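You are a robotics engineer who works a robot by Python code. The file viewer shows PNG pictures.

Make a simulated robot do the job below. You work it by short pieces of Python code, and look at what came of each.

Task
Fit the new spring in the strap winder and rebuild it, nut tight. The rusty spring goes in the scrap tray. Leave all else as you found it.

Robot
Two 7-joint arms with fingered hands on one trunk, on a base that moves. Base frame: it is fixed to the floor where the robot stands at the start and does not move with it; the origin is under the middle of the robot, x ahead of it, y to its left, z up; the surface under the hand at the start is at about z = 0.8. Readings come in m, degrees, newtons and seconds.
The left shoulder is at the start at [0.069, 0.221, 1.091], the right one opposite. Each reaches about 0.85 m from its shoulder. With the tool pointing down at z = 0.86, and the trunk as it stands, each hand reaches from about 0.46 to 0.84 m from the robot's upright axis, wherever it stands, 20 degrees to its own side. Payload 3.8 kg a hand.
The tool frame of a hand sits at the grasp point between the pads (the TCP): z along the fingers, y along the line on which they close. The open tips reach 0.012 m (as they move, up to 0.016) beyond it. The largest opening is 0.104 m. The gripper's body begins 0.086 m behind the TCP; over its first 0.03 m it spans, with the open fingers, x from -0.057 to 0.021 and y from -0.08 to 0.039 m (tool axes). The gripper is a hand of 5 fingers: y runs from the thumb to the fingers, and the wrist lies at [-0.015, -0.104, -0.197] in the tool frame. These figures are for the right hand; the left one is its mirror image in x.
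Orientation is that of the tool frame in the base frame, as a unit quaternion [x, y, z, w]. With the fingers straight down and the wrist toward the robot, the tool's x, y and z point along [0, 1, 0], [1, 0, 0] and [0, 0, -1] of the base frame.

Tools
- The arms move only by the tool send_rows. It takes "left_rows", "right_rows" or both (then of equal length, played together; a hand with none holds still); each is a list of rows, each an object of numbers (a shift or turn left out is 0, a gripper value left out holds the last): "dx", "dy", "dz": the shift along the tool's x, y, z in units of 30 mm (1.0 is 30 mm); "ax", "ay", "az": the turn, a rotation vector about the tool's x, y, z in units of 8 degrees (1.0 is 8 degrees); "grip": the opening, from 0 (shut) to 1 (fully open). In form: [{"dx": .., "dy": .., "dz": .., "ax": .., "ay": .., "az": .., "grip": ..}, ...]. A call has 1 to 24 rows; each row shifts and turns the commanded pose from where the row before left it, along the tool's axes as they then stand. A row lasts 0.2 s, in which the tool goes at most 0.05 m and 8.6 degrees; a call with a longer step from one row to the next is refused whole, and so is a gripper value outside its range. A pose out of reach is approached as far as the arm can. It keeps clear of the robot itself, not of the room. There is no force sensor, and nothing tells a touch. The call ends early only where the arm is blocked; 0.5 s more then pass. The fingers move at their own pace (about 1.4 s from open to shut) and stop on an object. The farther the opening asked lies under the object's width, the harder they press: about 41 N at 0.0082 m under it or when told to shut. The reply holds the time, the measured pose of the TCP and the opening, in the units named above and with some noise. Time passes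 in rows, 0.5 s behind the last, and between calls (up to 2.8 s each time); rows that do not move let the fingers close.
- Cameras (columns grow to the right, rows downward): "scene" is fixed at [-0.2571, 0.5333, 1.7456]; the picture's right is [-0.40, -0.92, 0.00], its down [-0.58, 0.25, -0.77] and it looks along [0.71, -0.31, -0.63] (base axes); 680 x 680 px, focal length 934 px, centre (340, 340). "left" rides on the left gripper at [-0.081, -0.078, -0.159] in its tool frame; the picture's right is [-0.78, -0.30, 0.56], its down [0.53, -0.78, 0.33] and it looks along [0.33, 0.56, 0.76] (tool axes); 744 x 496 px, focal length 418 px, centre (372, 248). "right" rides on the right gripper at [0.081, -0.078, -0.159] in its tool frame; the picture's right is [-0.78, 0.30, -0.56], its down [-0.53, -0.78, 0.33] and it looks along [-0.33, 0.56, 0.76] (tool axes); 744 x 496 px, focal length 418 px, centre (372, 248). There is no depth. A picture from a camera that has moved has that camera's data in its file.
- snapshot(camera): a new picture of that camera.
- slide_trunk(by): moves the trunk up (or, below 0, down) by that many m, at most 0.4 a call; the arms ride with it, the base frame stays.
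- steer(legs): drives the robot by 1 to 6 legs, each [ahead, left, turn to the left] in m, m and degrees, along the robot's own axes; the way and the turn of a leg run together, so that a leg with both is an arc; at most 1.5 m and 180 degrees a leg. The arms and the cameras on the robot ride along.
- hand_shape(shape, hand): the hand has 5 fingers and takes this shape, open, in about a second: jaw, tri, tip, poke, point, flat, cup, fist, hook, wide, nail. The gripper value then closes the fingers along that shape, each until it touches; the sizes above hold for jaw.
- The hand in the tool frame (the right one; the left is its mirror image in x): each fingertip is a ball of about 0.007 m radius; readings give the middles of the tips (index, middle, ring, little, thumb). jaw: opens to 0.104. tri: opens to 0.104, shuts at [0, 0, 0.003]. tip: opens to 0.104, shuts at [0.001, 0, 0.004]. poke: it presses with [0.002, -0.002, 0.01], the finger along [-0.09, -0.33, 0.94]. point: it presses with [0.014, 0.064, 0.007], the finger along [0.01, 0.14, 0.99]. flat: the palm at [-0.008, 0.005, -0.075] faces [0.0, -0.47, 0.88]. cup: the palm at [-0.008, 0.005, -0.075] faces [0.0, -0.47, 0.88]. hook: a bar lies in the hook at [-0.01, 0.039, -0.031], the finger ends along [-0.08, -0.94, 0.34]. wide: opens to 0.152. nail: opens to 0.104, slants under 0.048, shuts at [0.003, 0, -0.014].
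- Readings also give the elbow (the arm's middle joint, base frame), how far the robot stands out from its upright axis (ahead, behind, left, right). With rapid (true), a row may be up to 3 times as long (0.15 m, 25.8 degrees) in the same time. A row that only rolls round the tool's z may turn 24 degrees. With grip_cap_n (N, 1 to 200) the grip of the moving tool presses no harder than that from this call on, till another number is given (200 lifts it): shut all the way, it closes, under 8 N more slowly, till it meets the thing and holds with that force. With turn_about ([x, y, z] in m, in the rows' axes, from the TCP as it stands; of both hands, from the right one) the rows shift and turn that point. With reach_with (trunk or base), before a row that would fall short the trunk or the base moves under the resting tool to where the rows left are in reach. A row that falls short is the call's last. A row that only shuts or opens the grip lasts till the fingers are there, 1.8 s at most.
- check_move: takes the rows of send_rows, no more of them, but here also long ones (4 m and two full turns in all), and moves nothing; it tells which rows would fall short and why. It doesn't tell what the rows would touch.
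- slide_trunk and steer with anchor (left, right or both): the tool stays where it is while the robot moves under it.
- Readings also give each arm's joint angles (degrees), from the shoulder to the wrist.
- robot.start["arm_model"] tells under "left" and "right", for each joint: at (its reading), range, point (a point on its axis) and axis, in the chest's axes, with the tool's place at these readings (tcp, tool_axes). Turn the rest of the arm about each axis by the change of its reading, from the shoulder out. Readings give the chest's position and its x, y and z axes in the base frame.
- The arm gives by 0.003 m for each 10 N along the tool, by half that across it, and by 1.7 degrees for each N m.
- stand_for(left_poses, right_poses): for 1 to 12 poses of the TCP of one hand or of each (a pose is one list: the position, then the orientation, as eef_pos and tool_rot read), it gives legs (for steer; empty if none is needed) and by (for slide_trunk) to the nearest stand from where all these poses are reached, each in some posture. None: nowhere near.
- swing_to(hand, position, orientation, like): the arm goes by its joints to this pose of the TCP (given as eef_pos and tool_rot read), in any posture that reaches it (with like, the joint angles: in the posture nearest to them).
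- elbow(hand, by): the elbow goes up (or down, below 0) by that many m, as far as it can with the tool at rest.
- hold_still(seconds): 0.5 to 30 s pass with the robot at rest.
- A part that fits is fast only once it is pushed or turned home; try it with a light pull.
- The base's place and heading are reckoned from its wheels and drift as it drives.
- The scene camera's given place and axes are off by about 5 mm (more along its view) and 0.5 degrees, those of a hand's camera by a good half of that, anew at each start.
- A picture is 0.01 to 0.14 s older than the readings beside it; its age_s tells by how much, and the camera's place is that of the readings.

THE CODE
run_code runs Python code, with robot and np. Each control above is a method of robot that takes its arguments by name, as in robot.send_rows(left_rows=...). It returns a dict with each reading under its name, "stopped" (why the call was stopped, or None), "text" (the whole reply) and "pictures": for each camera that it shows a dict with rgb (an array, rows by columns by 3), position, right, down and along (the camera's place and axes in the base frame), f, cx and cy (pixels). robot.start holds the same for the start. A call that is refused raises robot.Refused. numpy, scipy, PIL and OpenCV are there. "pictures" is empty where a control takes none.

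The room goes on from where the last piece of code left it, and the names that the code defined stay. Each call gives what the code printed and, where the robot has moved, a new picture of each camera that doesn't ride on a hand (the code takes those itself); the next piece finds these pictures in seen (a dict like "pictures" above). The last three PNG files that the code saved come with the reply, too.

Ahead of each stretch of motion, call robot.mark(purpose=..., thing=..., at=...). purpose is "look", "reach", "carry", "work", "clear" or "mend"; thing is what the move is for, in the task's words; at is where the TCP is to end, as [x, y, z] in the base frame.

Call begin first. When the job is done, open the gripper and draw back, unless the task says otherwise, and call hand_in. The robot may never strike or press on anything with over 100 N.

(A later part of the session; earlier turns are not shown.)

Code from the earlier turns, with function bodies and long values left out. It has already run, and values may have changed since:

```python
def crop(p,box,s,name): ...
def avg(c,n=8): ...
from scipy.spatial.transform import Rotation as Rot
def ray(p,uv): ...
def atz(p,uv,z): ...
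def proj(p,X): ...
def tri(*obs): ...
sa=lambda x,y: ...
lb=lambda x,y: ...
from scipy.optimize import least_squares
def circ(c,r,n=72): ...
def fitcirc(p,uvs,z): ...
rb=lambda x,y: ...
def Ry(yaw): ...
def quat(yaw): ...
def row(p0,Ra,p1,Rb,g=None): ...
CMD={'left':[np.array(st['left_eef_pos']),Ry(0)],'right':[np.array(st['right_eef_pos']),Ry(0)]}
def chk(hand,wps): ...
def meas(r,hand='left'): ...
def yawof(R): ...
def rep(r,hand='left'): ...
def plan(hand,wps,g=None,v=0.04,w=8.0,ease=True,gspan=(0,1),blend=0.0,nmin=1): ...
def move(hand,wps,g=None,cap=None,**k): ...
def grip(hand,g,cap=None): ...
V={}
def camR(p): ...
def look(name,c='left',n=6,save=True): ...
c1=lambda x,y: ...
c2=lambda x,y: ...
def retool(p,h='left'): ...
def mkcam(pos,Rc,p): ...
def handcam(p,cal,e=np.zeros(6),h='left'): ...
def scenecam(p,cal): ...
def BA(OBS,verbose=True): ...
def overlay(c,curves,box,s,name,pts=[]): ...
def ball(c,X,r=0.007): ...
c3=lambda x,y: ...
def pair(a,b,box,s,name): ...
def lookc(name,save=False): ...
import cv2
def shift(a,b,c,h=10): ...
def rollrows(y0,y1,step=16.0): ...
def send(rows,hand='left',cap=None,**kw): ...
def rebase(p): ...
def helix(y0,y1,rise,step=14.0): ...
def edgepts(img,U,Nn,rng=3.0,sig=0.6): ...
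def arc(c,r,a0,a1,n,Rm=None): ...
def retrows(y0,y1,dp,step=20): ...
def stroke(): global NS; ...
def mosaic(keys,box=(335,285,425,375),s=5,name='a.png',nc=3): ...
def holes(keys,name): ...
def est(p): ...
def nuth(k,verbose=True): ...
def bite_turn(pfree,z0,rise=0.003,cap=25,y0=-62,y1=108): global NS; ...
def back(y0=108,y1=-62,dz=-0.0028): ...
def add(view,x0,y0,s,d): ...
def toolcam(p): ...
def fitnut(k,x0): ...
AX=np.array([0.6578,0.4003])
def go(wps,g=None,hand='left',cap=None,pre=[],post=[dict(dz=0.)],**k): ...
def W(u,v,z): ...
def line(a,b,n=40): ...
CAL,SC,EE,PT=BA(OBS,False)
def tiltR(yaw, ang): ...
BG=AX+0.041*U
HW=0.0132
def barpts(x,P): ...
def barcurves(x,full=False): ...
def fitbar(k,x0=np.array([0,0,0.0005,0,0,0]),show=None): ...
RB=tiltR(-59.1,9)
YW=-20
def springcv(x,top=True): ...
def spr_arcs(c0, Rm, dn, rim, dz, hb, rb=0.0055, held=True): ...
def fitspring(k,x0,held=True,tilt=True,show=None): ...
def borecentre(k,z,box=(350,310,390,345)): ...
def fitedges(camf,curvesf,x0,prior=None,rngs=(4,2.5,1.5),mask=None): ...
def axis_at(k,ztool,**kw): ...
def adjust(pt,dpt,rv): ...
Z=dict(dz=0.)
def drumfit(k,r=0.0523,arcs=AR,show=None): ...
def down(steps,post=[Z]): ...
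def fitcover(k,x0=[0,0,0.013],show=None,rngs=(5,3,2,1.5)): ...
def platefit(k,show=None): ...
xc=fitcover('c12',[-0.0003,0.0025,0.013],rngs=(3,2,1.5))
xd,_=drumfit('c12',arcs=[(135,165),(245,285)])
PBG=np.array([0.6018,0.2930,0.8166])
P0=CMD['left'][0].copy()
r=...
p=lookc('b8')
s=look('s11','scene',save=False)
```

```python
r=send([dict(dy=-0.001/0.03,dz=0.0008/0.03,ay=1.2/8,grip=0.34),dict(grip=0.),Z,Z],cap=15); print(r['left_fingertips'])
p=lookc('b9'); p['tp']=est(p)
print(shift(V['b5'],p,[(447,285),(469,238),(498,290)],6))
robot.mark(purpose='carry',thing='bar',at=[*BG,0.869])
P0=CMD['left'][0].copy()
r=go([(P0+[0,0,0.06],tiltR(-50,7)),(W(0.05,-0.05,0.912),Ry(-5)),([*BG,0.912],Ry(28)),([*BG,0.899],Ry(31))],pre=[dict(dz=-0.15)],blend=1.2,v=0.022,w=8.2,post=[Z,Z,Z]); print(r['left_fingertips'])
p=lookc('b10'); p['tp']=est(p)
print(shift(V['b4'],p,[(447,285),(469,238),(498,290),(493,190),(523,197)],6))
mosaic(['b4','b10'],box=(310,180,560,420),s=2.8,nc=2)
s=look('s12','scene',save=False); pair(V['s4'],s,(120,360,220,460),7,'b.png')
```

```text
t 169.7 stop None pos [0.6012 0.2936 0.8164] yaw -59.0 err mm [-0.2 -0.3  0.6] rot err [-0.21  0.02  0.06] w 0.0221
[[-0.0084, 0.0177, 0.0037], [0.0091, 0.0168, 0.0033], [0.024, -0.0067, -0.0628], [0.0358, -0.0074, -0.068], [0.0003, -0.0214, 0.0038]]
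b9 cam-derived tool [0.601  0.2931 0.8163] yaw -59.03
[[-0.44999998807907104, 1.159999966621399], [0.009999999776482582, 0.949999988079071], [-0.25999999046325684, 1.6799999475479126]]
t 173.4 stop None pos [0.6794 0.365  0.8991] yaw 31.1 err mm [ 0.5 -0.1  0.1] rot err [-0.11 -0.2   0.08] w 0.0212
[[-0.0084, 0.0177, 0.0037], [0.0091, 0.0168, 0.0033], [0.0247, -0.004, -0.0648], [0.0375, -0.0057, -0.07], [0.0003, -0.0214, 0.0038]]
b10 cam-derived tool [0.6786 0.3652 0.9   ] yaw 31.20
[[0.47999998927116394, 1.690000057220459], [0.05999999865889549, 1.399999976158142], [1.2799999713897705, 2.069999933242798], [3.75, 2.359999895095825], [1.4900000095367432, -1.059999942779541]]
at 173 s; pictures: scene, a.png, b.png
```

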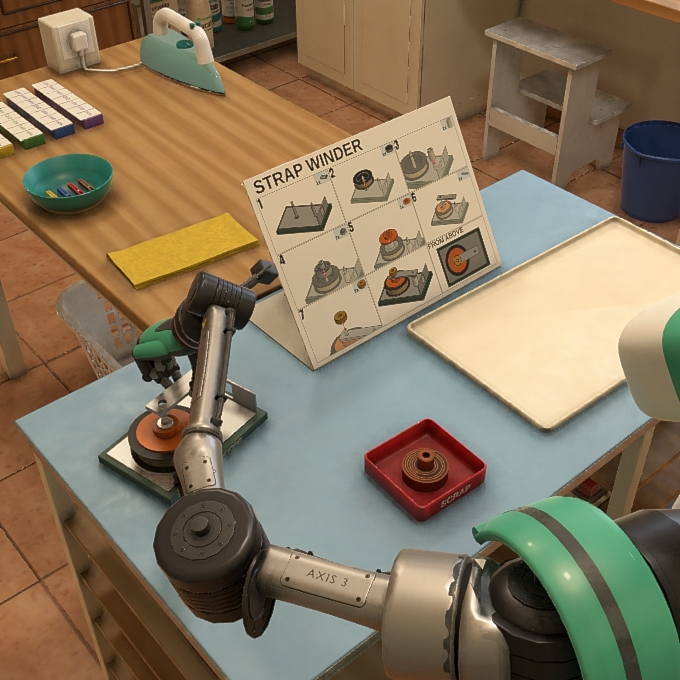

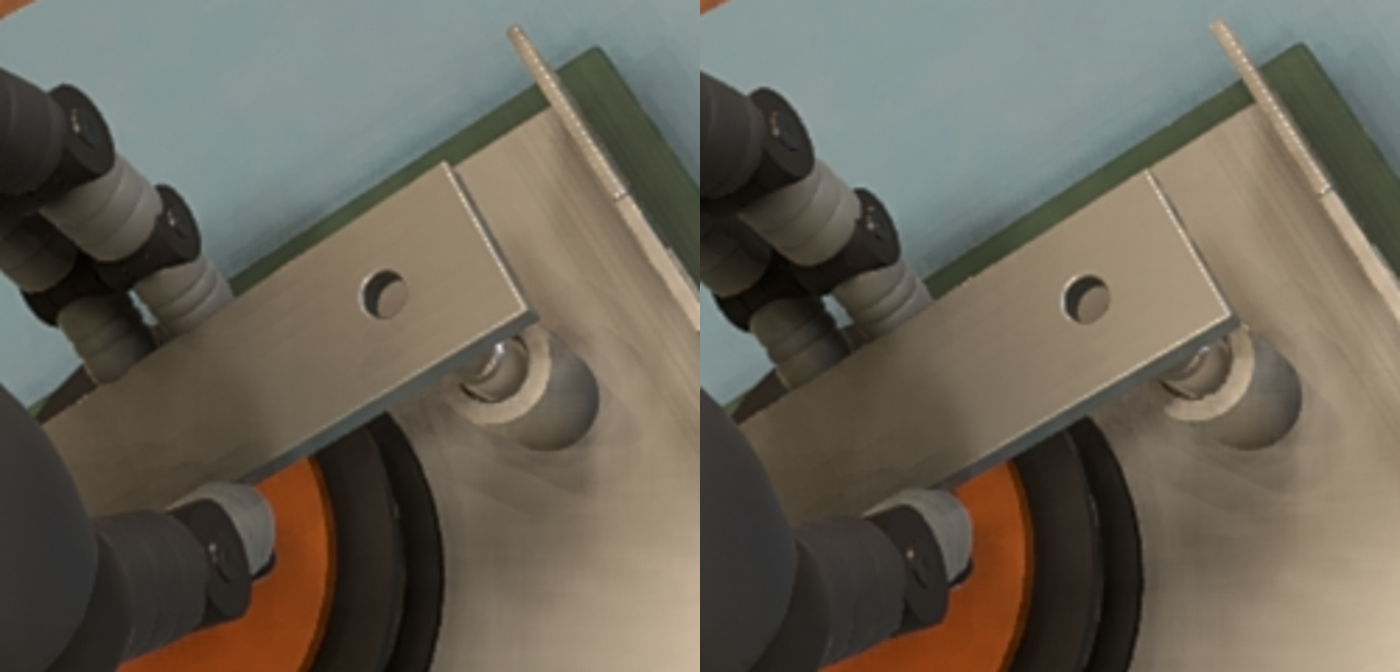

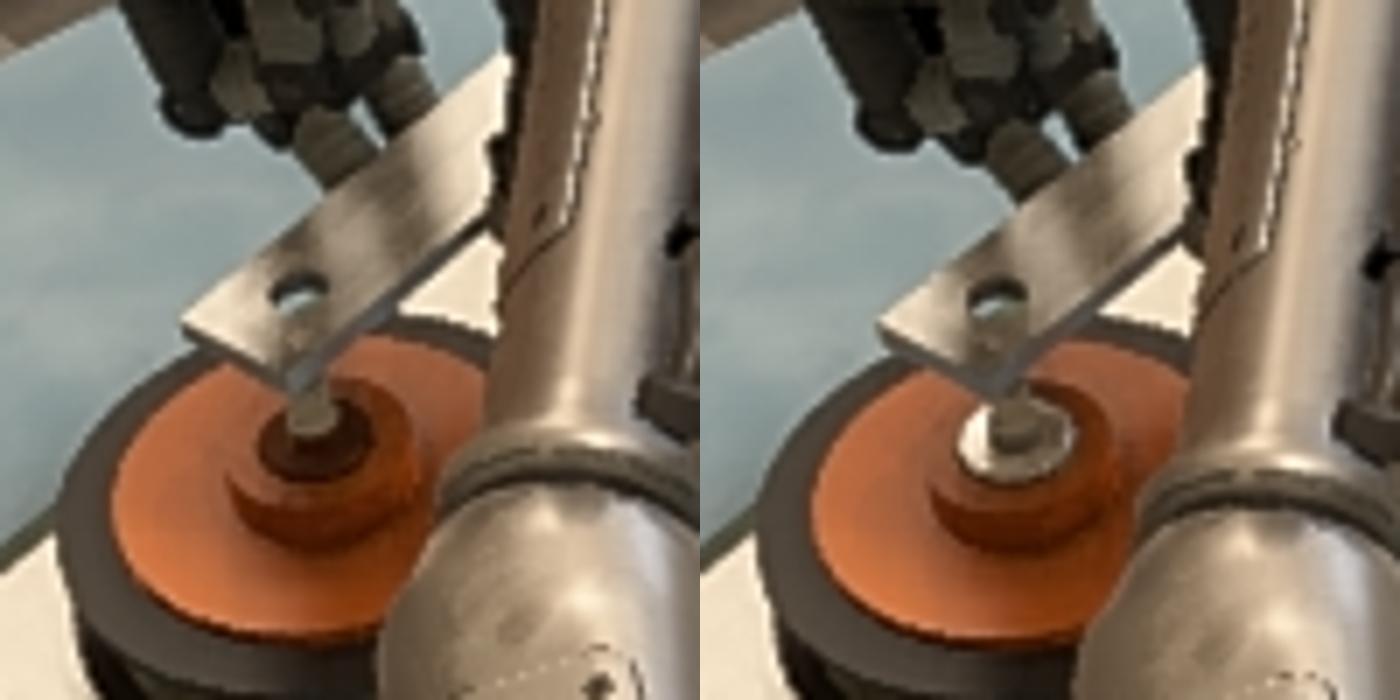

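```python
def relpose(ka,kb,feats,h=8):
    """true tool pose of view kb, taking view ka's pose as true; feats: (u,v,z) in ka"""
    ca=handcam(V[ka],CAL); X=np.array([atz(ca,f[:2],f[2]) for f in feats]); ua=np.float32([f[:2] for f in feats])-0.5
    g=lambda p:cv2.cvtColor(p['rgb'],cv2.COLOR_RGB2GRAY)
    ub=np.float32(proj(handcam(V[kb],CAL),X))-0.5
    q,ok,er=cv2.calcOpticalFlowPyrLK(g(V[ka]),g(V[kb]),ua.reshape(-1,1,2),ub.reshape(-1,1,2).copy(),winSize=(2*h+1,2*h+1),maxLevel=0,flags=cv2.OPTFLOW_USE_INITIAL_FLOW)
    q=q.reshape(-1,2)+0.5
    f=lambda e:np.r_[((proj(handcam(V[kb],CAL,e),X)-q)/0.3).ravel(),e[:3]/0.001,e[3:]/0.0015]
    s=least_squares(f,np.zeros(6),x_scale=0.001)
    print(kb,'corr',(s.x[:3]*1000).round(2),np.degrees(s.x[3:]).round(2),'res',(s.fun[:-6]*0.3).round(1))
    return V[kb]['tp']+s.x[:3],Rot.from_rotvec(s.x[3:]).as_matrix()@V[kb]['tR']
k3=lambda x,y:(230+x/3.5,150+y/3.5)
FB=[(*k3(851,40),0.8555),(*k3(975,80),0.816),(*k3(993,264),0.8555),(*k3(1112,448),0.8555),(*k3(1345,803),0.8555)]
def barhand(k,ref,z=0.001):
    """in-hand shift of the bar from the reference view: hole and the two end corners"""
    pts=[(446.5,285.5),(469,239.5),(497.5,291.5)]; d=np.array(shift(V[ref],V[k],pts,6)); Tc=toolcam(V[k])
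    return d
for k in ['b4','b10']:
    tp,tR=relpose('b3',k,FB); print(tp,yawof(tR), 'rel to b3 in tool',(V['b3']['tR'].T@(tp-V['b3']['tp'])*1000).round(2))
print(barhand('b4','b3'),barhand('b10','b3'))
for k in ['b2','b3','b4','b5','b9','b10']:
    Tc=toolcam(V[k])
    def cv(x):
        xx=np.r_[x[0],x[1],0.001,0,0,x[2]]
        return [barpts(xx,c_) for c_ in [line([-0.056,-HW,0],[-0.014,-HW,0],30),line([-0.0586,-0.011,0],[-0.0586,0.011,0],20),line([0.016,HW,0],[0.026,HW,0],10),line([-0.02,HW,0],[-0.016,HW,0],5)]]
    x,e,n=fitedges(lambda x:Tc,cv,[-0.0003,-0.0008,0],rngs=(2.5,1.5)); print(k,(x[:2]*1000).round(2),round(np.degrees(x[2]),2),round(e,2),n)
overlay(Tc,cv(x),(310,220,520,390),6,'a.png')
```

```text
b4 corr [-0.37 -0.71  0.3 ] [ 0.01 -0.    0.  ] res [-0.3 -0.1 -0.1  0.1  0.3  0.2  0.3 -0.4 -0.2  0.2]
[0.6794 0.364  0.9019] 30.79578877252244 rel to b3 in tool [ -0.75  -0.5  -33.11]
b10 corr [-0.48 -0.27  2.86] [-0.01 -0.   -0.16] res [-1.9 -2.9  0.8  1.3  1.1  1.5  0.9  0.4 -0.9 -0.4]
[0.6785 0.3648 0.9024] 31.04278369423225 rel to b3 in tool [  0.43  -0.85 -33.6 ]
[[ -8.52  -0.43]
 [-20.94   0.69]
 [ -0.05  -1.61]] [[ -8.68   2.81]
 [ 26.24 -30.25]
 [  1.24   0.6 ]]
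b2 [-0.49 -1.01] 0.66 0.42 [24, 20, 10, 0]
b3 [-0.11 -0.65] 1.21 0.44 [29, 20, 10, 0]
b4 [-0.26 -1.  ] 0.14 0.27 [30, 20, 10, 2]
b5 [-0.02 -1.24] -0.51 0.4 [30, 20, 10, 0]
b9 [ 0.22 -1.04] 0.39 0.45 [29, 20, 10, 0]
b10 [-0.15 -0.49] -0.25 0.18 [0, 20, 10, 5]
at 173 s; pictures: a.png
```

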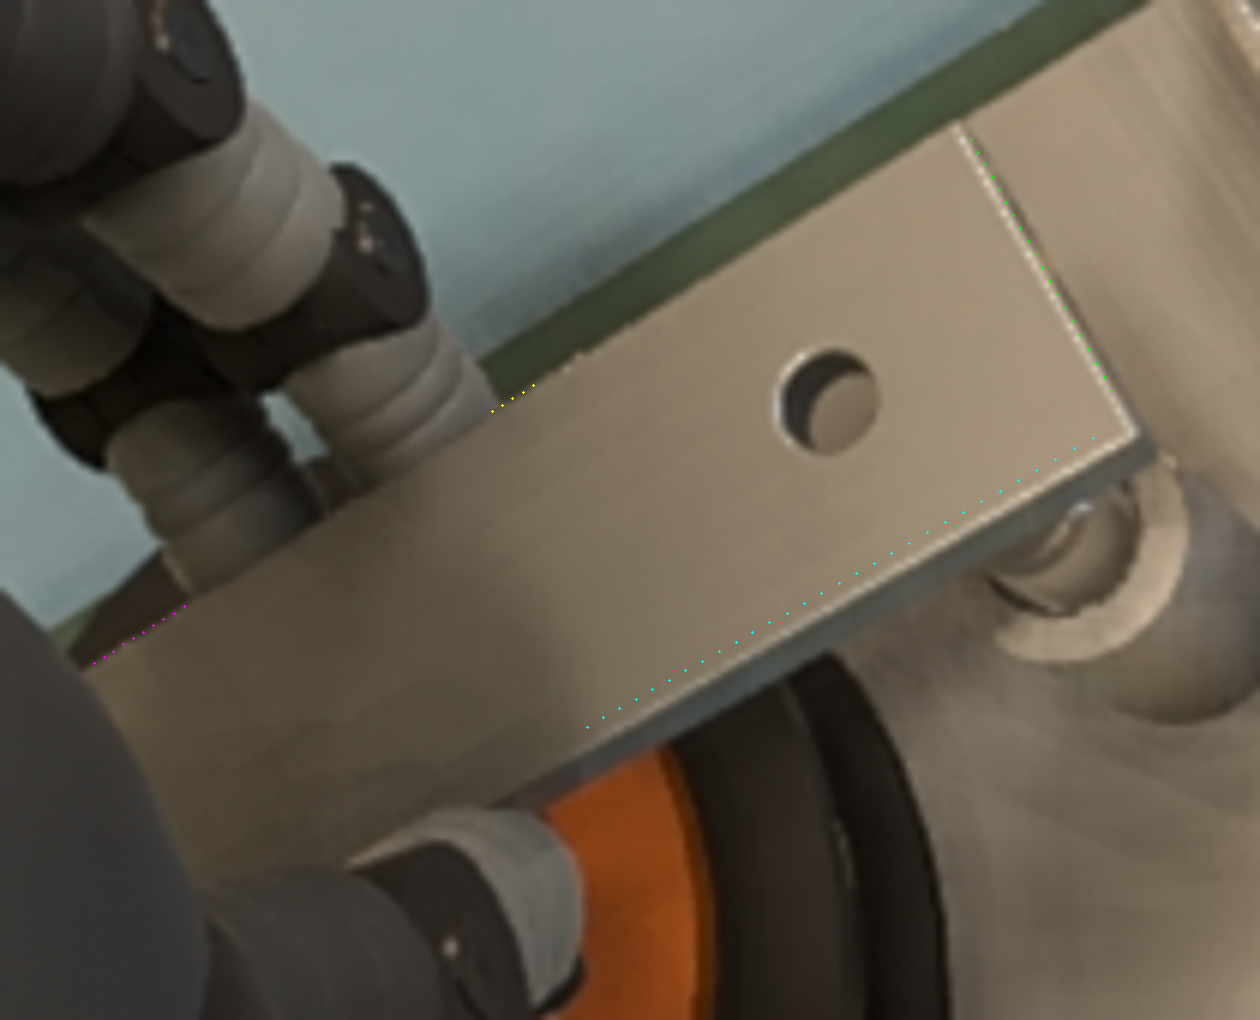

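```python
tp4,tR4=relpose('b3','b4',FB); V['b4']['tp'],V['b4']['tR']=tp4,tR4
FB4=[(*k3(923,141),0.8555),(*k3(1026,164),0.816),(*k3(1056,349),0.8555),(*k3(1164,514),0.8555),(*k3(975,232),0.8195),(*k3(1010,645),0.822)]
tp,tR=relpose('b4','b10',FB4,7); print(tp,yawof(tR),V['b3']['tp'],yawof(V['b3']['tR']))
def holew(k,uv,tp,tR,z=0.0018): 
    q=atz(toolcam(V[k]),uv,z); return q,tp+tR@q
print(holew('b3',(446.3,285.1),V['b3']['tp'],V['b3']['tR']),PT['pin'])
print(holew('b10',(447.8,287.0),tp,tR))
for k,uv in [('b3',k3(400,586)),('b4',k3(400,590)),('b10',(310+140/6,220+634/6))]:
    Tc=toolcam(V[k]); x,e,n=fitedges(lambda x:Tc,lambda x:[line([0.017,x[0],0.0005],[0.025,x[0],0.0005],12)],[0.0125],rngs=(3,2)); print(k,x*1000,e,n)
```

```text
b4 corr [-0.37 -0.71  0.3 ] [ 0.01 -0.    0.  ] res [-0.3 -0.1 -0.1  0.1  0.3  0.2  0.3 -0.4 -0.2  0.2]
b10 corr [ 0.41  0.41 -2.67] [ 0.09 -0.04 -0.09] res [ 1.8  2.1 -0.  -1.3 -0.4 -0.5  0.  -0.3 -0.8 -0.7 -0.6  0.6]
[0.6794 0.3655 0.8969] 31.117623390548776 [0.6793 0.365  0.8688] 30.836713765267245
(array([-0.0402,  0.0004,  0.0018]), array([0.7002, 0.3307, 0.8668])) [0.7    0.3298 0.8705]
(array([-0.0405, -0.0008,  0.0018]), array([0.6997, 0.3305, 0.895 ]))
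b3 [12.9549] 0.0937369441213621 [12]
b4 [12.1531] 0.09775286533818839 [12]
b10 [12.3729] 0.08617900276857324 [12]
at 173 s; pictures: none, as the robot has not moved
```

```python
tp,tR=relpose('b4','b10',FB4[1:],7); print(tp,yawof(tR))
T3,R3=V['b3']['tp'],V['b3']['tR']
pin3=holew('b3',(446.3,285.1),T3,R3)[1]; pin10=holew('b10',(447.8,287.0),tp,tR)[1]
sh3=T3+R3@np.array([0.042,-0.0003,0]); sh10=tp+tR@np.array([0.0417,-0.0009,0])
print('pin hole off (tool)',R3.T@(pin10-pin3)*1000,'shaft hole off',R3.T@(sh10-sh3)*1000)
print('vs model: pin',R3.T@(pin10-PT['pin'])*1000,'shaft',R3.T@(sh10-np.r_[AX,0.87])*1000)
```

```text
b10 corr [-0.36 -0.15  0.32] [ 0.   -0.   -0.03] res [ 0.4 -0.3  0.1  0.2  0.  -0.2 -0.3  0.2 -0.2  0.1]
[0.6786 0.365  0.8999] 31.171194568279155
pin hole off (tool) [  0.1921  -1.5836 -31.2681] shaft hole off [  0.1409  -1.5261 -30.8403]
vs model: pin [  0.7809  -0.9332 -27.537 ] shaft [  0.8345  -1.4495 -29.8825]
at 173 s; pictures: none, as the robot has not moved
```

```python
robot.mark(purpose='work',thing='bar',at=[*BG,0.869])
r=send([dict(dx=-0.0003/0.03,dy=0.00135/0.03,dz=0.1),dict(dz=0.12),dict(dz=0.1),dict(dz=0.1),dict(dz=0.13),dict(dz=0.11),Z,Z]); print(r['left_fingertips'])
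p=lookc('b11'); p['tp']=est(p)
tp,tR=relpose('b3','b11',FB[1:],7); print(tp,yawof(tR))
d=shift(V['b10'],p,[(447.5,287),(499,292)],6); print(d)
pin11=holew('b11',(447.8+d[0][0],287.0+d[0][1]),tp,tR)[1]; print('pin hole off',R3.T@(pin11-pin3)*1000,R3.T@(pin11-PT['pin'])*1000)
mosaic(['b10','b11'],box=(310,180,560,420),s=2.8,nc=2)
s=look('s13','scene',save=False); pair(V['s12'],s,(120,360,220,460),7,'b.png')
```

```text
t 175.2 stop None pos [0.6798 0.3655 0.8796] yaw 31.1 err mm [-0.4 -0.1  0.4] rot err [-0.11 -0.2   0.08] w 0.0209
[[-0.0089, 0.017, 0.004], [0.0076, 0.0171, 0.004], [0.0247, -0.0039, -0.0662], [0.0372, -0.0056, -0.0712], [0.0013, -0.0203, 0.0031]]
b11 cam-derived tool [0.6794 0.3673 0.8787] yaw 31.04
b11 corr [ 0.09 -0.4  -0.01] [ 0.   -0.02 -0.02] res [-0.  -0.1 -0.1  0.3  0.3 -0.2 -0.1  0.1]
[0.6797 0.366  0.8792] 31.02211940982092
[[-0.6000000238418579, 2.509999990463257], [-1.7300000190734863, 3.6500000953674316]]
pin hole off [  1.1232  -1.0786 -10.6331] [ 1.712  -0.4282 -6.902 ]
at 175 s; pictures: scene, a.png, b.png
```

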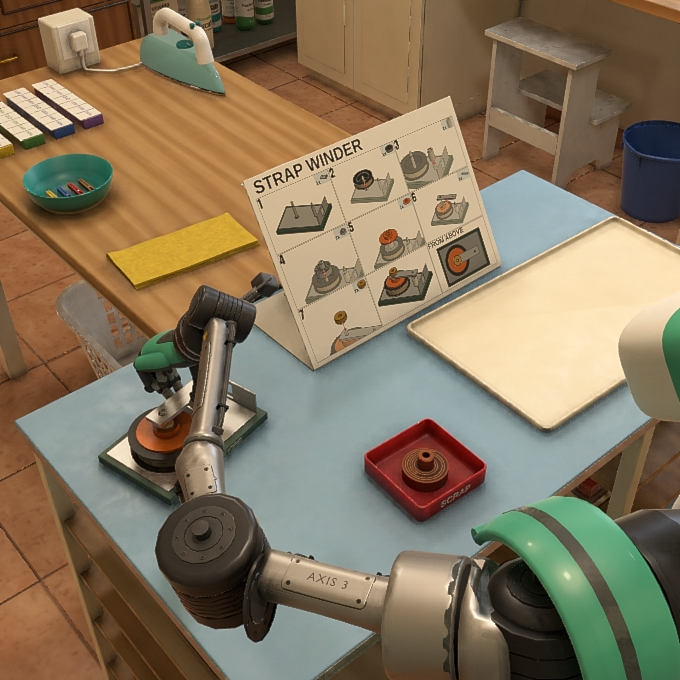

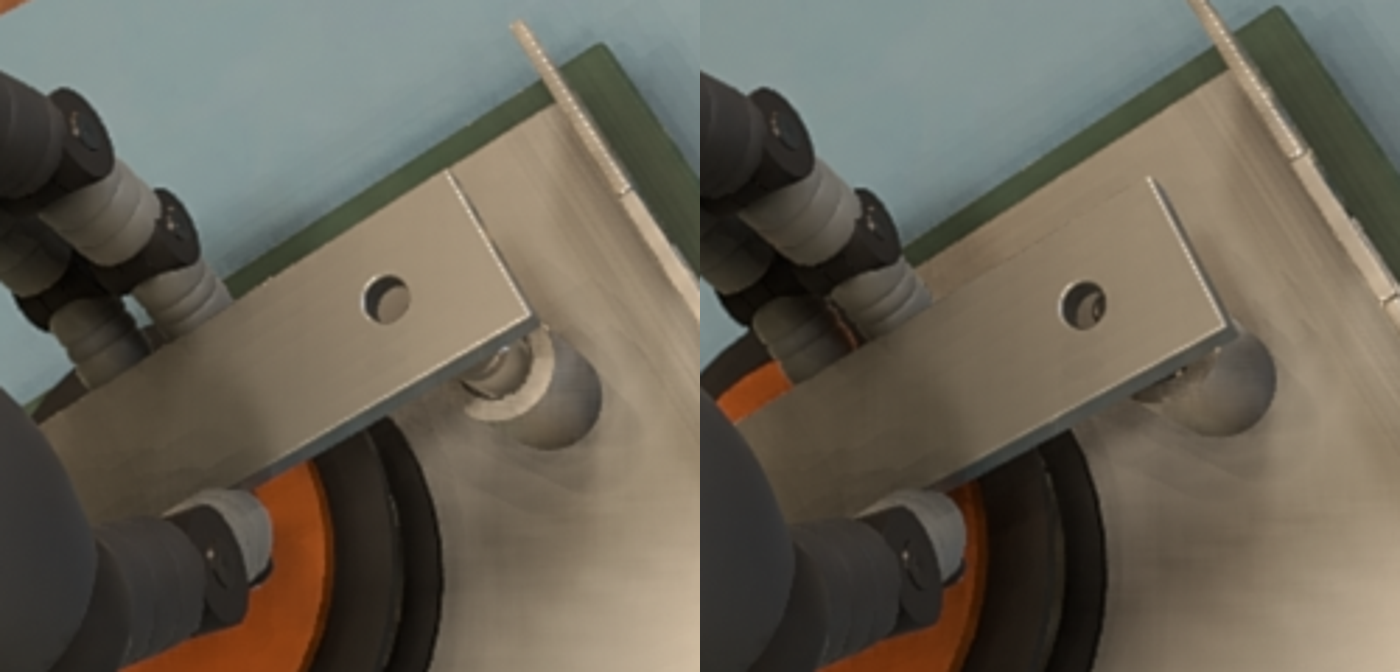

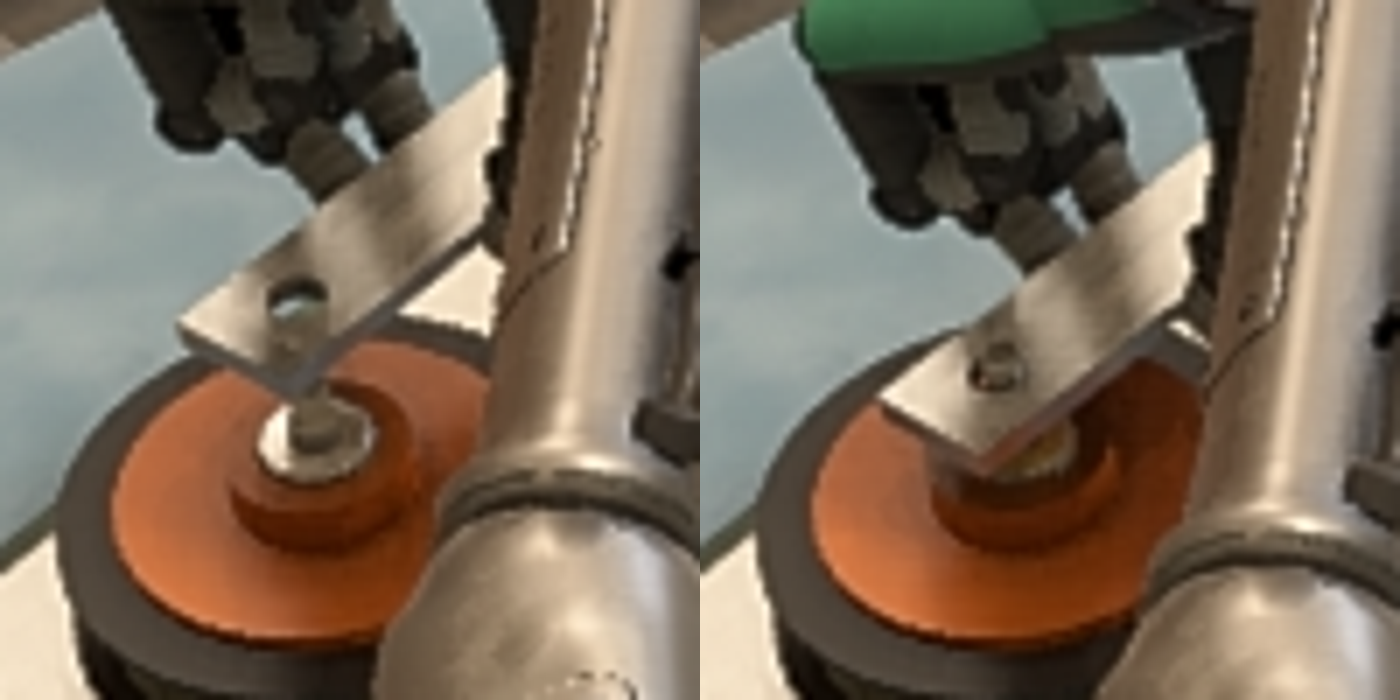

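```python
p=V['b11']; p['tp'],p['tR']=tp,tR; c=handcam(p,CAL)
overlay(c,[circ(PT['pin'],0.0018,30)],(425,265,475,315),14,'a.png',pts=[PT['pin']])
mosaic(['b3','b10','b11'],box=(430,225,510,310),s=5.8,nc=3,name='b.png')
mosaic(['b3','b10','b11'],box=(315,275,415,385),s=4.6,nc=3,name='c.png')
for k in ['b10','b11']:
    Tc=toolcam(V[k]); x,e,n=fitedges(lambda x:Tc,lambda x:[line([0.017,x[0],0.0005],[0.025,x[0],0.0005],12)],[0.0125],rngs=(3,2)); print(k,x*1000,e,n)
```

```text
b10 [12.3729] 0.08617900276857324 [12]
b11 [12.9926] 0.056226776779756 [12]
at 175 s; pictures: a.png, b.png, c.png
```

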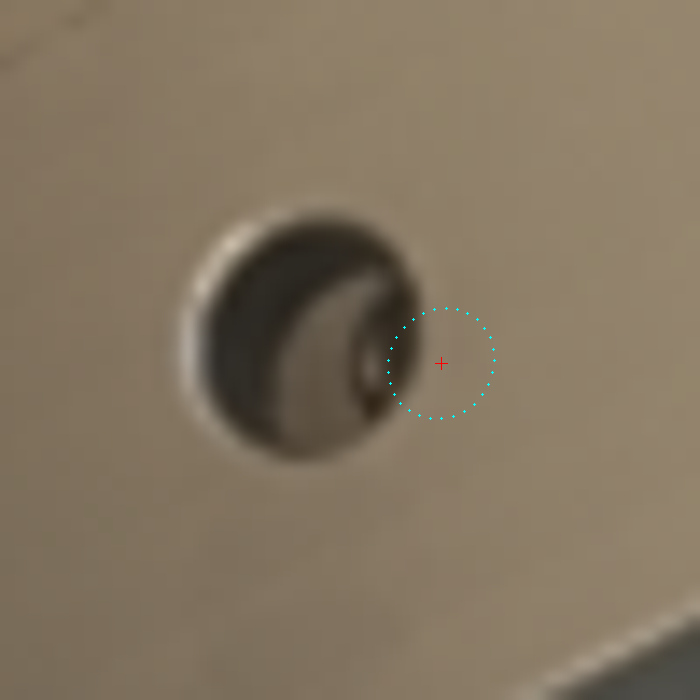

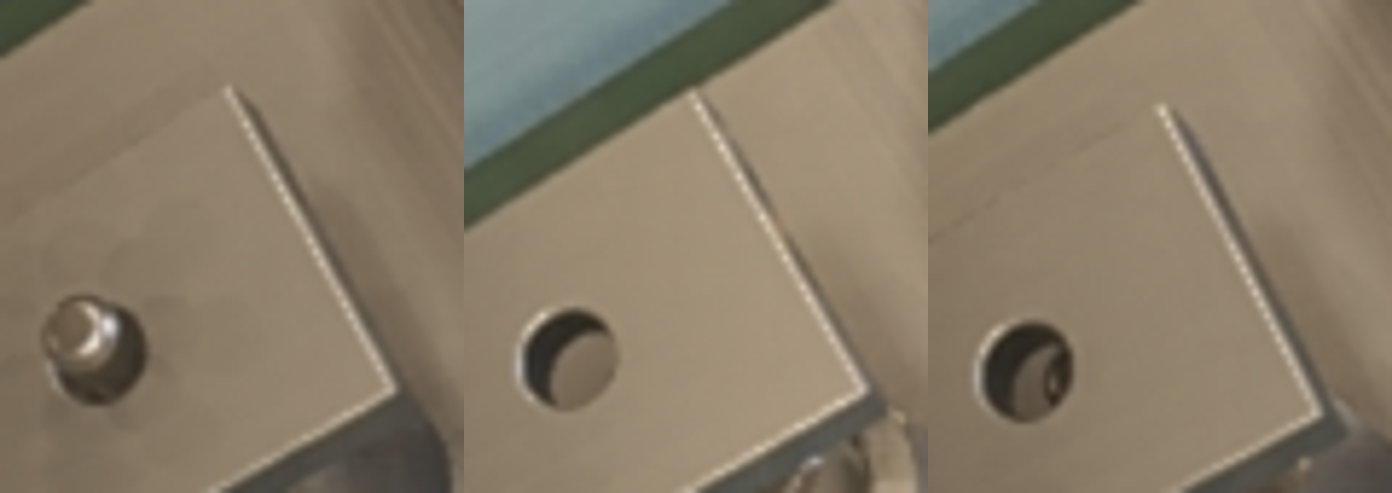

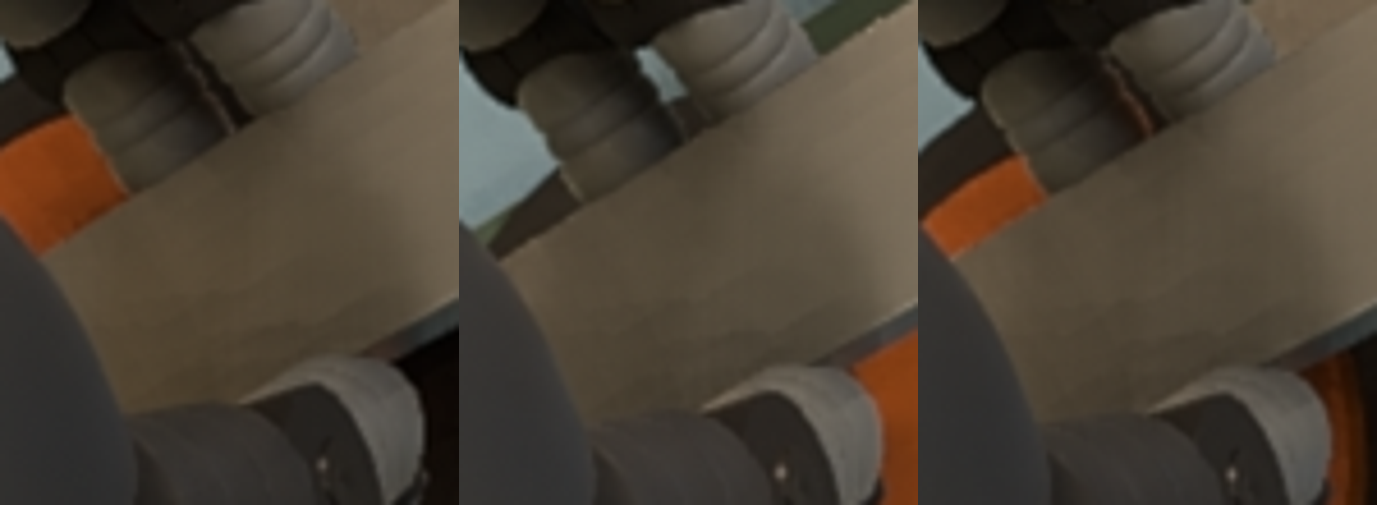

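```python
r=send([adjust(np.array([0.041,0,0]),np.array([-0.0013,0,0.0005]),[0,0,-0.4]),Z,dict(dz=0.06),dict(dz=0.08),dict(dz=0.09),dict(dz=0.08),dict(dz=0.04),Z,Z]); print(r['left_fingertips'])
p=lookc('b12'); p['tp']=est(p)
tp,tR=relpose('b3','b12',FB[1:],7); print(tp,yawof(tR))
mosaic(['b3','b12'],box=(310,180,560,420),s=2.8,nc=2)
s=look('s14','scene',save=False); pair(V['s3'],s,(120,360,220,460),7,'b.png')
```

```text
t 177.1 stop None pos [0.6803 0.3652 0.8706] yaw 31.6 err mm [-0.8  0.6  2.4] rot err [ 0.04 -0.16  0.19] w 0.0207
[[-0.0089, 0.017, 0.004], [0.0076, 0.0171, 0.004], [0.0247, -0.0039, -0.0662], [0.0372, -0.0056, -0.0712], [-0.0004, -0.0202, 0.0032]]
b12 cam-derived tool [0.6802 0.3647 0.8697] yaw 31.55
b12 corr [ 0.25 -0.05 -1.17] [-0.02  0.03 -0.04] res [ 0.2  0.   0.1  0.1 -0.2 -0.  -0.  -0. ]
[0.6805 0.3649 0.869 ] 31.507086500919073
at 177 s; pictures: scene, a.png, b.png
```

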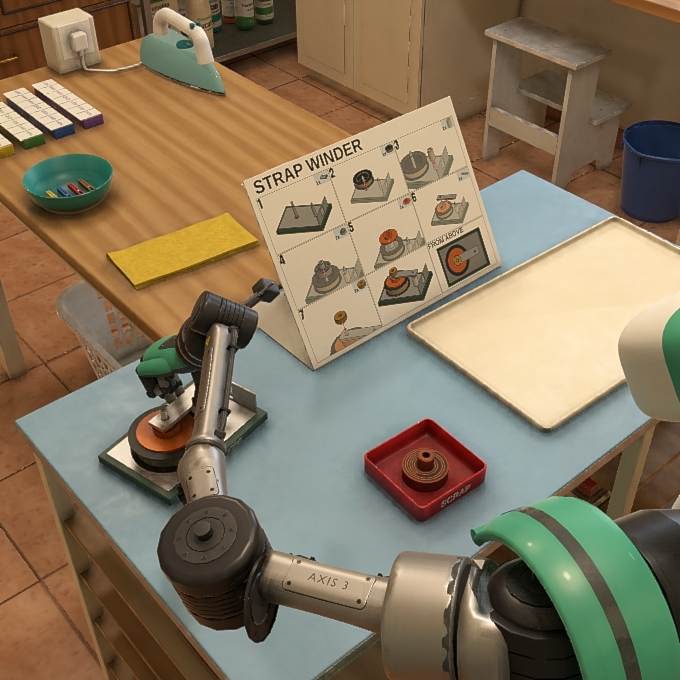

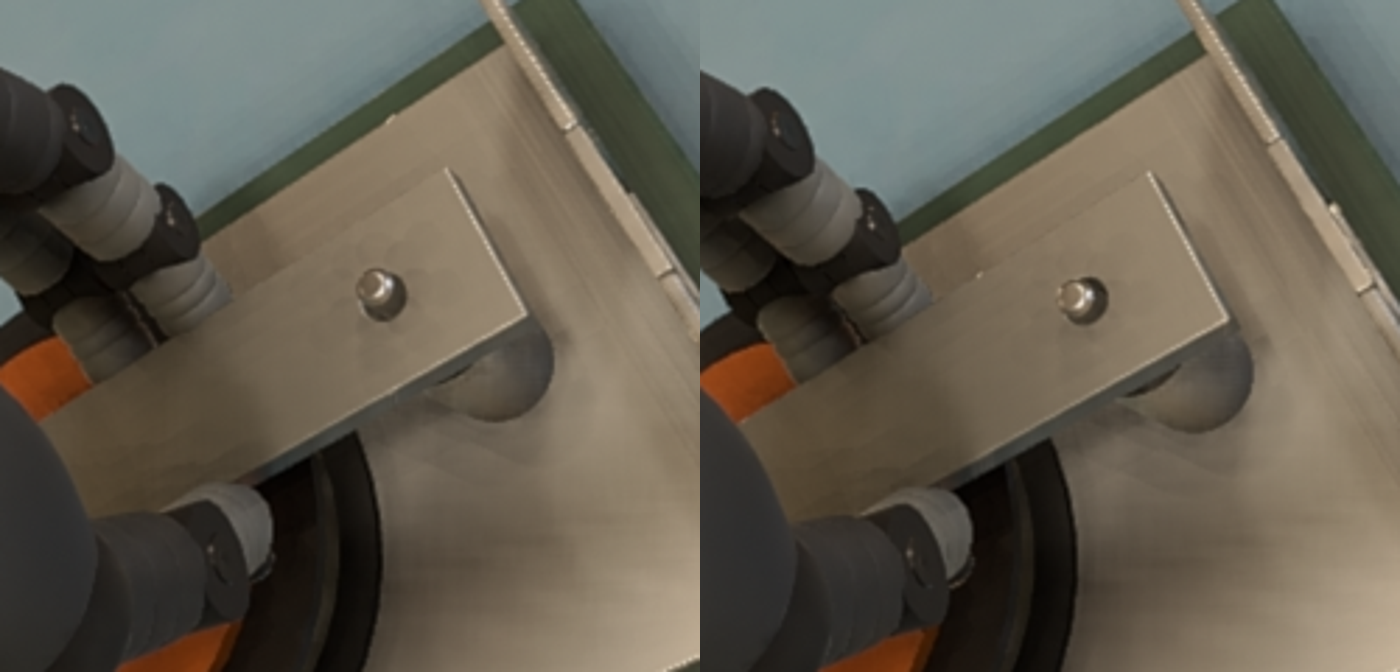

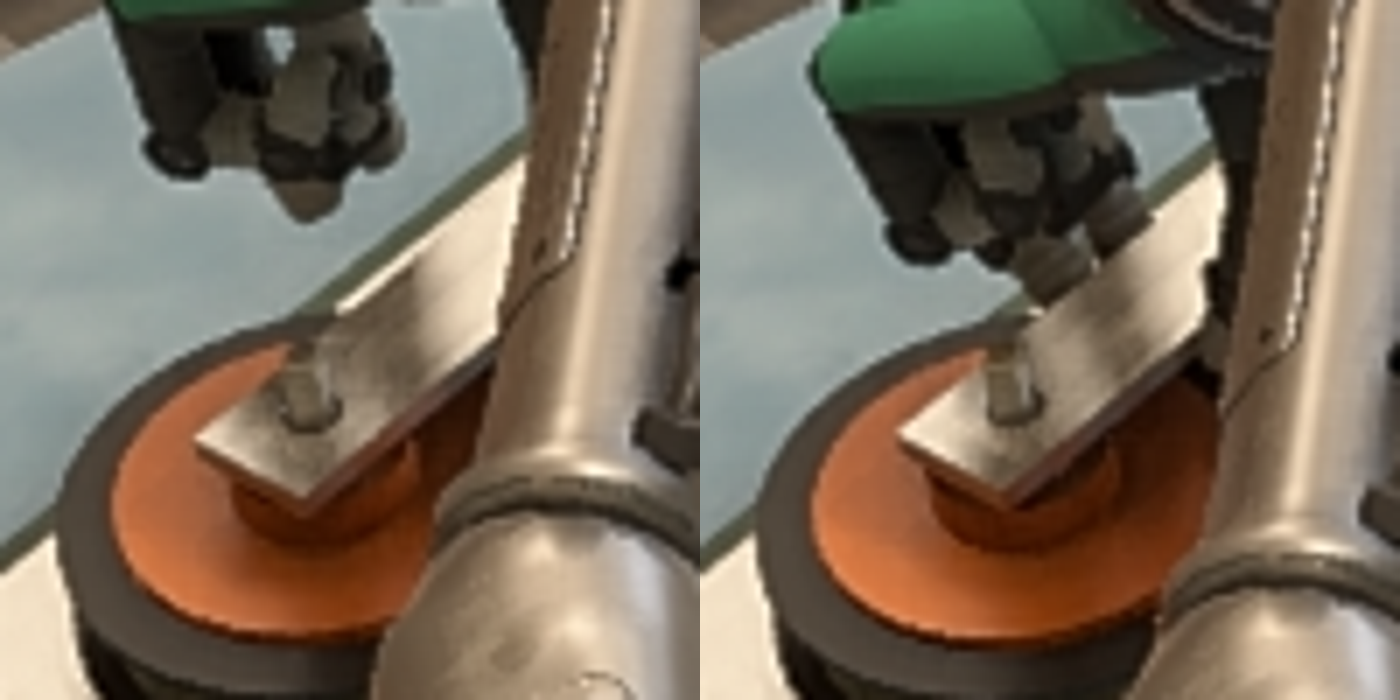

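```python
robot.mark(purpose='clear',thing='bar',at=[*BG,0.91])
r=send([dict(grip=0.42),Z])
p=lookc('b13'); p['tp']=est(p)
NG=np.array([0.4655,0.3825])
robot.mark(purpose='reach',thing='nut',at=[*NG,0.8125])
P0=CMD['left'][0].copy()
r=go([([*P0[:2],0.912],31),([0.57,0.375,0.915],31),([*(NG+[0.008,0]),0.865],31),([*NG,0.835],31)],g=0.48,gspan=(0.2,0.8),blend=0.8,v=0.035,post=[dict(dz=0.33),dict(dz=0.25),dict(dz=0.14),Z,Z])
p=lookc('n5'); p['tp']=est(p); x=fitnut('n5',[0,0,-0.0035])
mosaic(['b2','b13'],box=(310,180,560,420),s=2.8,nc=2)
s=look('s15','scene',save=False); pair(V['s2'],s,(120,365,235,480),6,'b.png')
overlay(toolcam(p),[circ(x,0.016)],(320,260,450,400),6,'c.png')
```

```text
t 178.8 stop None pos [0.6809 0.3635 0.869 ] yaw 31.6 err mm [-0.2 -1.1  0.8] rot err [ 0.04 -0.16  0.19] w 0.0434
b13 cam-derived tool [0.6805 0.3635 0.8698] yaw 31.52
t 181.9 stop None pos [0.464  0.3815 0.8169] yaw 31.1 err mm [-1.5 -1.   3.5] rot err [-0.06 -0.1   0.08] w 0.0489
n5 cam-derived tool [0.4626 0.3821 0.8154] yaw 31.02
n5 [-0.0004  0.0014 -0.0012] 0.1342260267590571 [26, 20, 30]
at 182 s; pictures: scene, a.png, b.png, c.png
```

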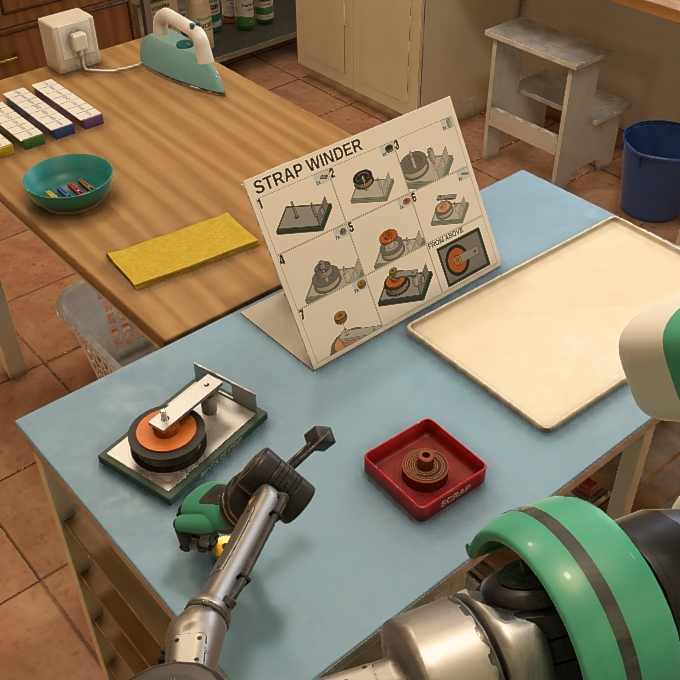

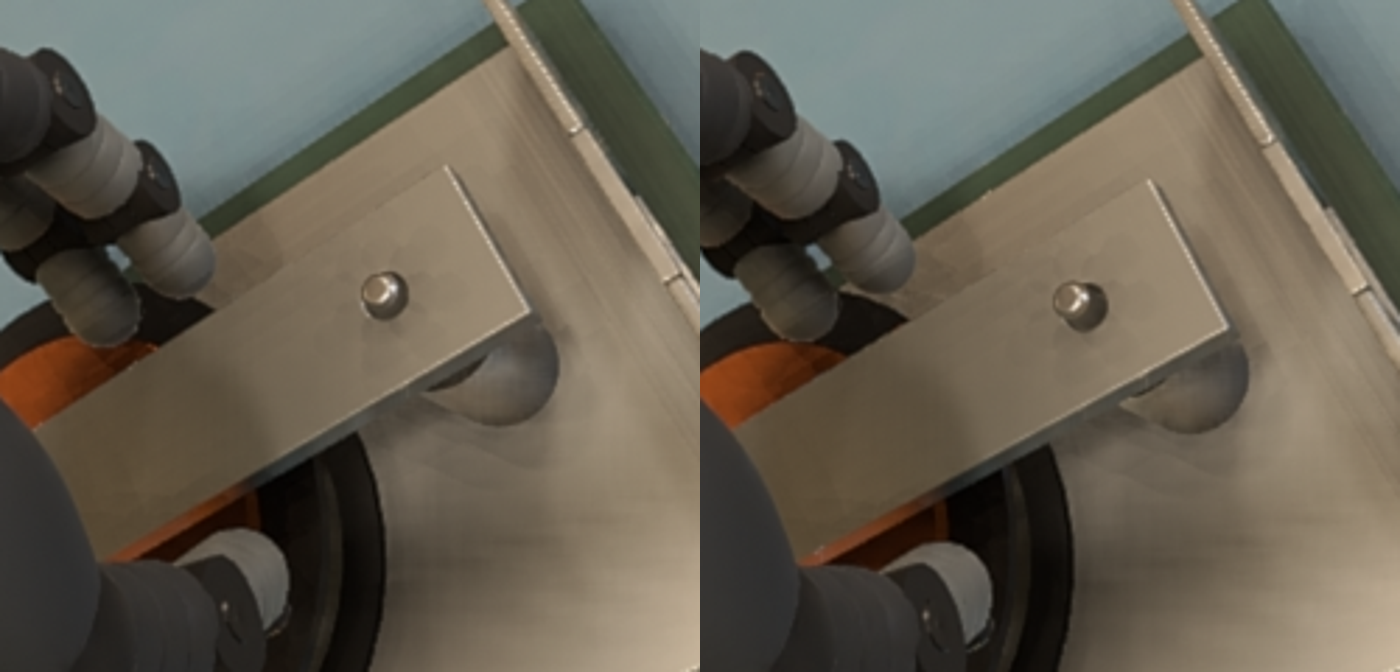

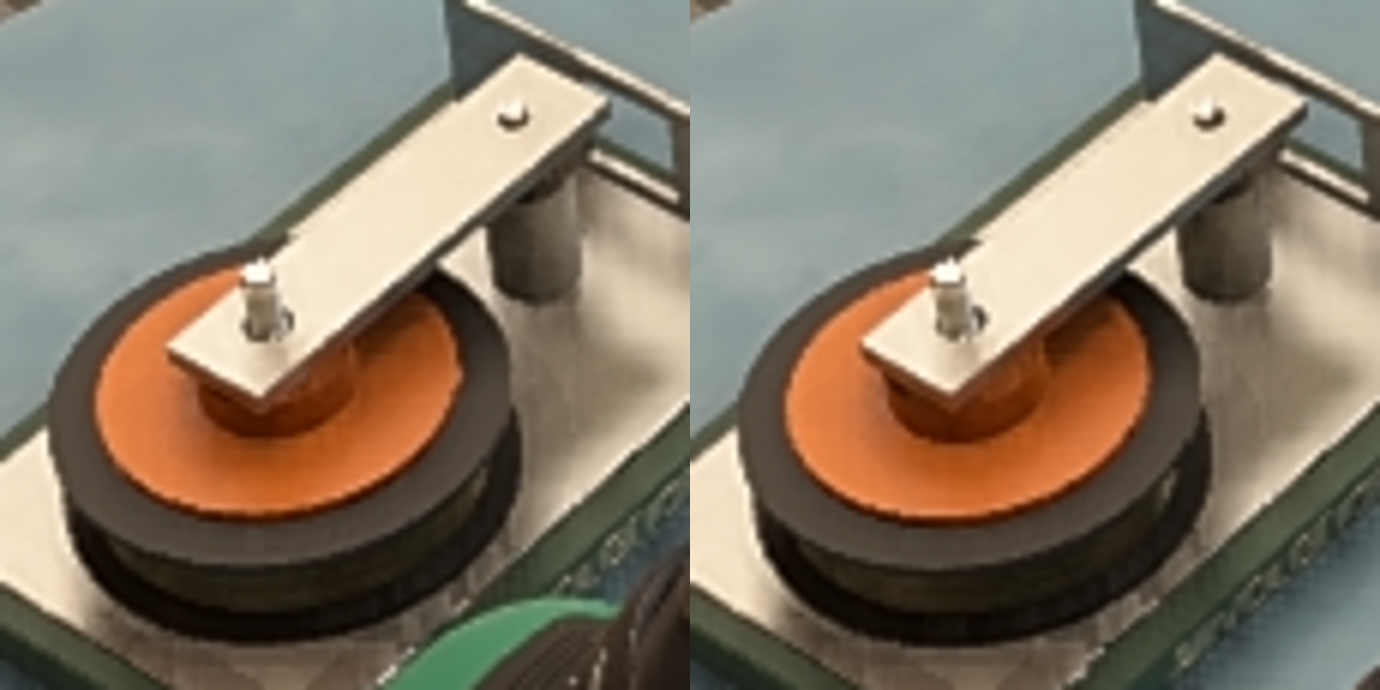

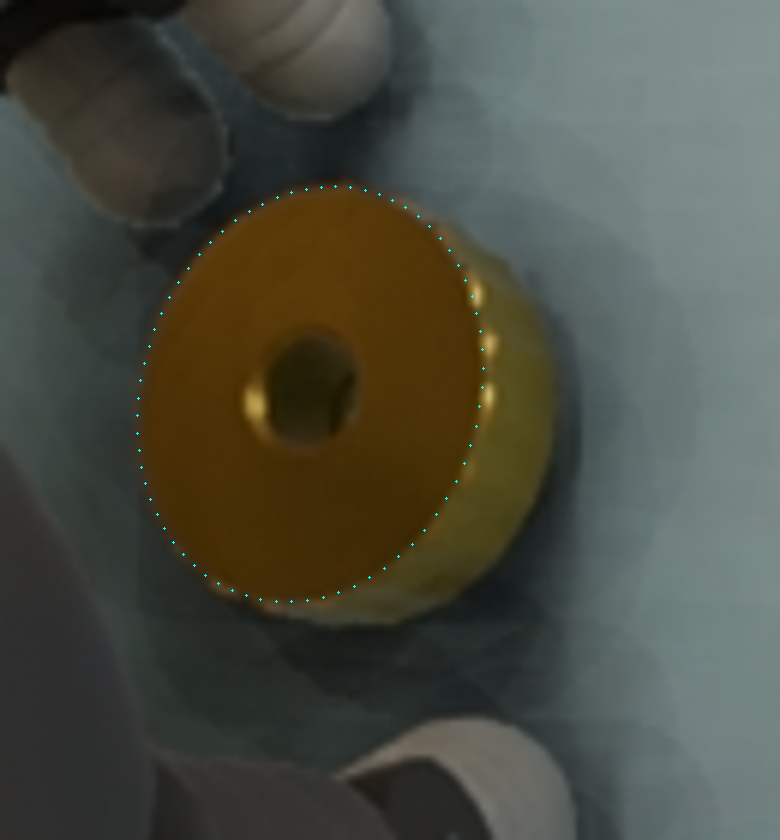

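```python
r=send([dict(dz=0.0025/0.03,dy=0.0014/0.03,dx=-0.0002/0.03,grip=0.4),dict(grip=0.),Z,Z],cap=20); print(r['left_fingertips'])
p=lookc('n6'); p['tp']=est(p); x=fitnut('n6',[0,0,-0.004])
robot.mark(purpose='carry',thing='nut',at=[*AX,0.889])
P0=CMD['left'][0].copy()
r=go([(P0+[0.004,0,0.05],38),([0.56,0.392,0.925],68),([*AX,0.922],102),([*AX,0.904],106)],pre=[dict(dz=-0.15)],blend=1.0,v=0.03,w=8.2,post=[Z,Z,Z]); print(r['left_fingertips'],r['left_joint angles'])
p=lookc('n7'); p['tp']=est(p); x=fitnut('n7',x)
overlay(toolcam(p),[circ(x,0.016),circ(x+[0,0,0.011],0.016)],(300,190,540,440),4.5,'a.png')
s=look('s16','scene',save=False); crop(s,(120,365,235,480),8,'b.png')
```

```text
t 184.0 stop None pos [0.4647 0.3836 0.8134] yaw 31.1 err mm [-2.1  0.6  2.5] rot err [-0.06 -0.1   0.08] w 0.0223
[[-0.0098, 0.0179, 0.0033], [0.008, 0.0169, 0.0042], [0.0242, -0.007, -0.0591], [0.0351, -0.0061, -0.0662], [0.0002, -0.0222, 0.0035]]
n6 cam-derived tool [0.4641 0.3825 0.8136] yaw 31.15
n6 [-0.001  -0.0011 -0.0041] 0.1053839419381476 [30, 18, 30]
t 187.1 stop None pos [0.6557 0.4001 0.9042] yaw 106.1 err mm [-2.1 -0.2  0.2] rot err [0.2  0.26 0.1 ] w 0.0211
[[-0.0075, 0.0177, 0.0043], [0.0107, 0.0161, 0.0029], [0.0243, -0.0039, -0.0662], [0.037, -0.007, -0.0704], [-0.0005, -0.0208, 0.0032]] [96.3, 25.4, -70.1, 36.8, 37.4, -110.4, 107.1]
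n7 cam-derived tool [0.6568 0.4    0.905 ] yaw 106.11
n7 [-0.0024 -0.0009 -0.0045] 0.19763807051657295 [30, 20, 30]
at 187 s; pictures: scene, a.png, b.png
```

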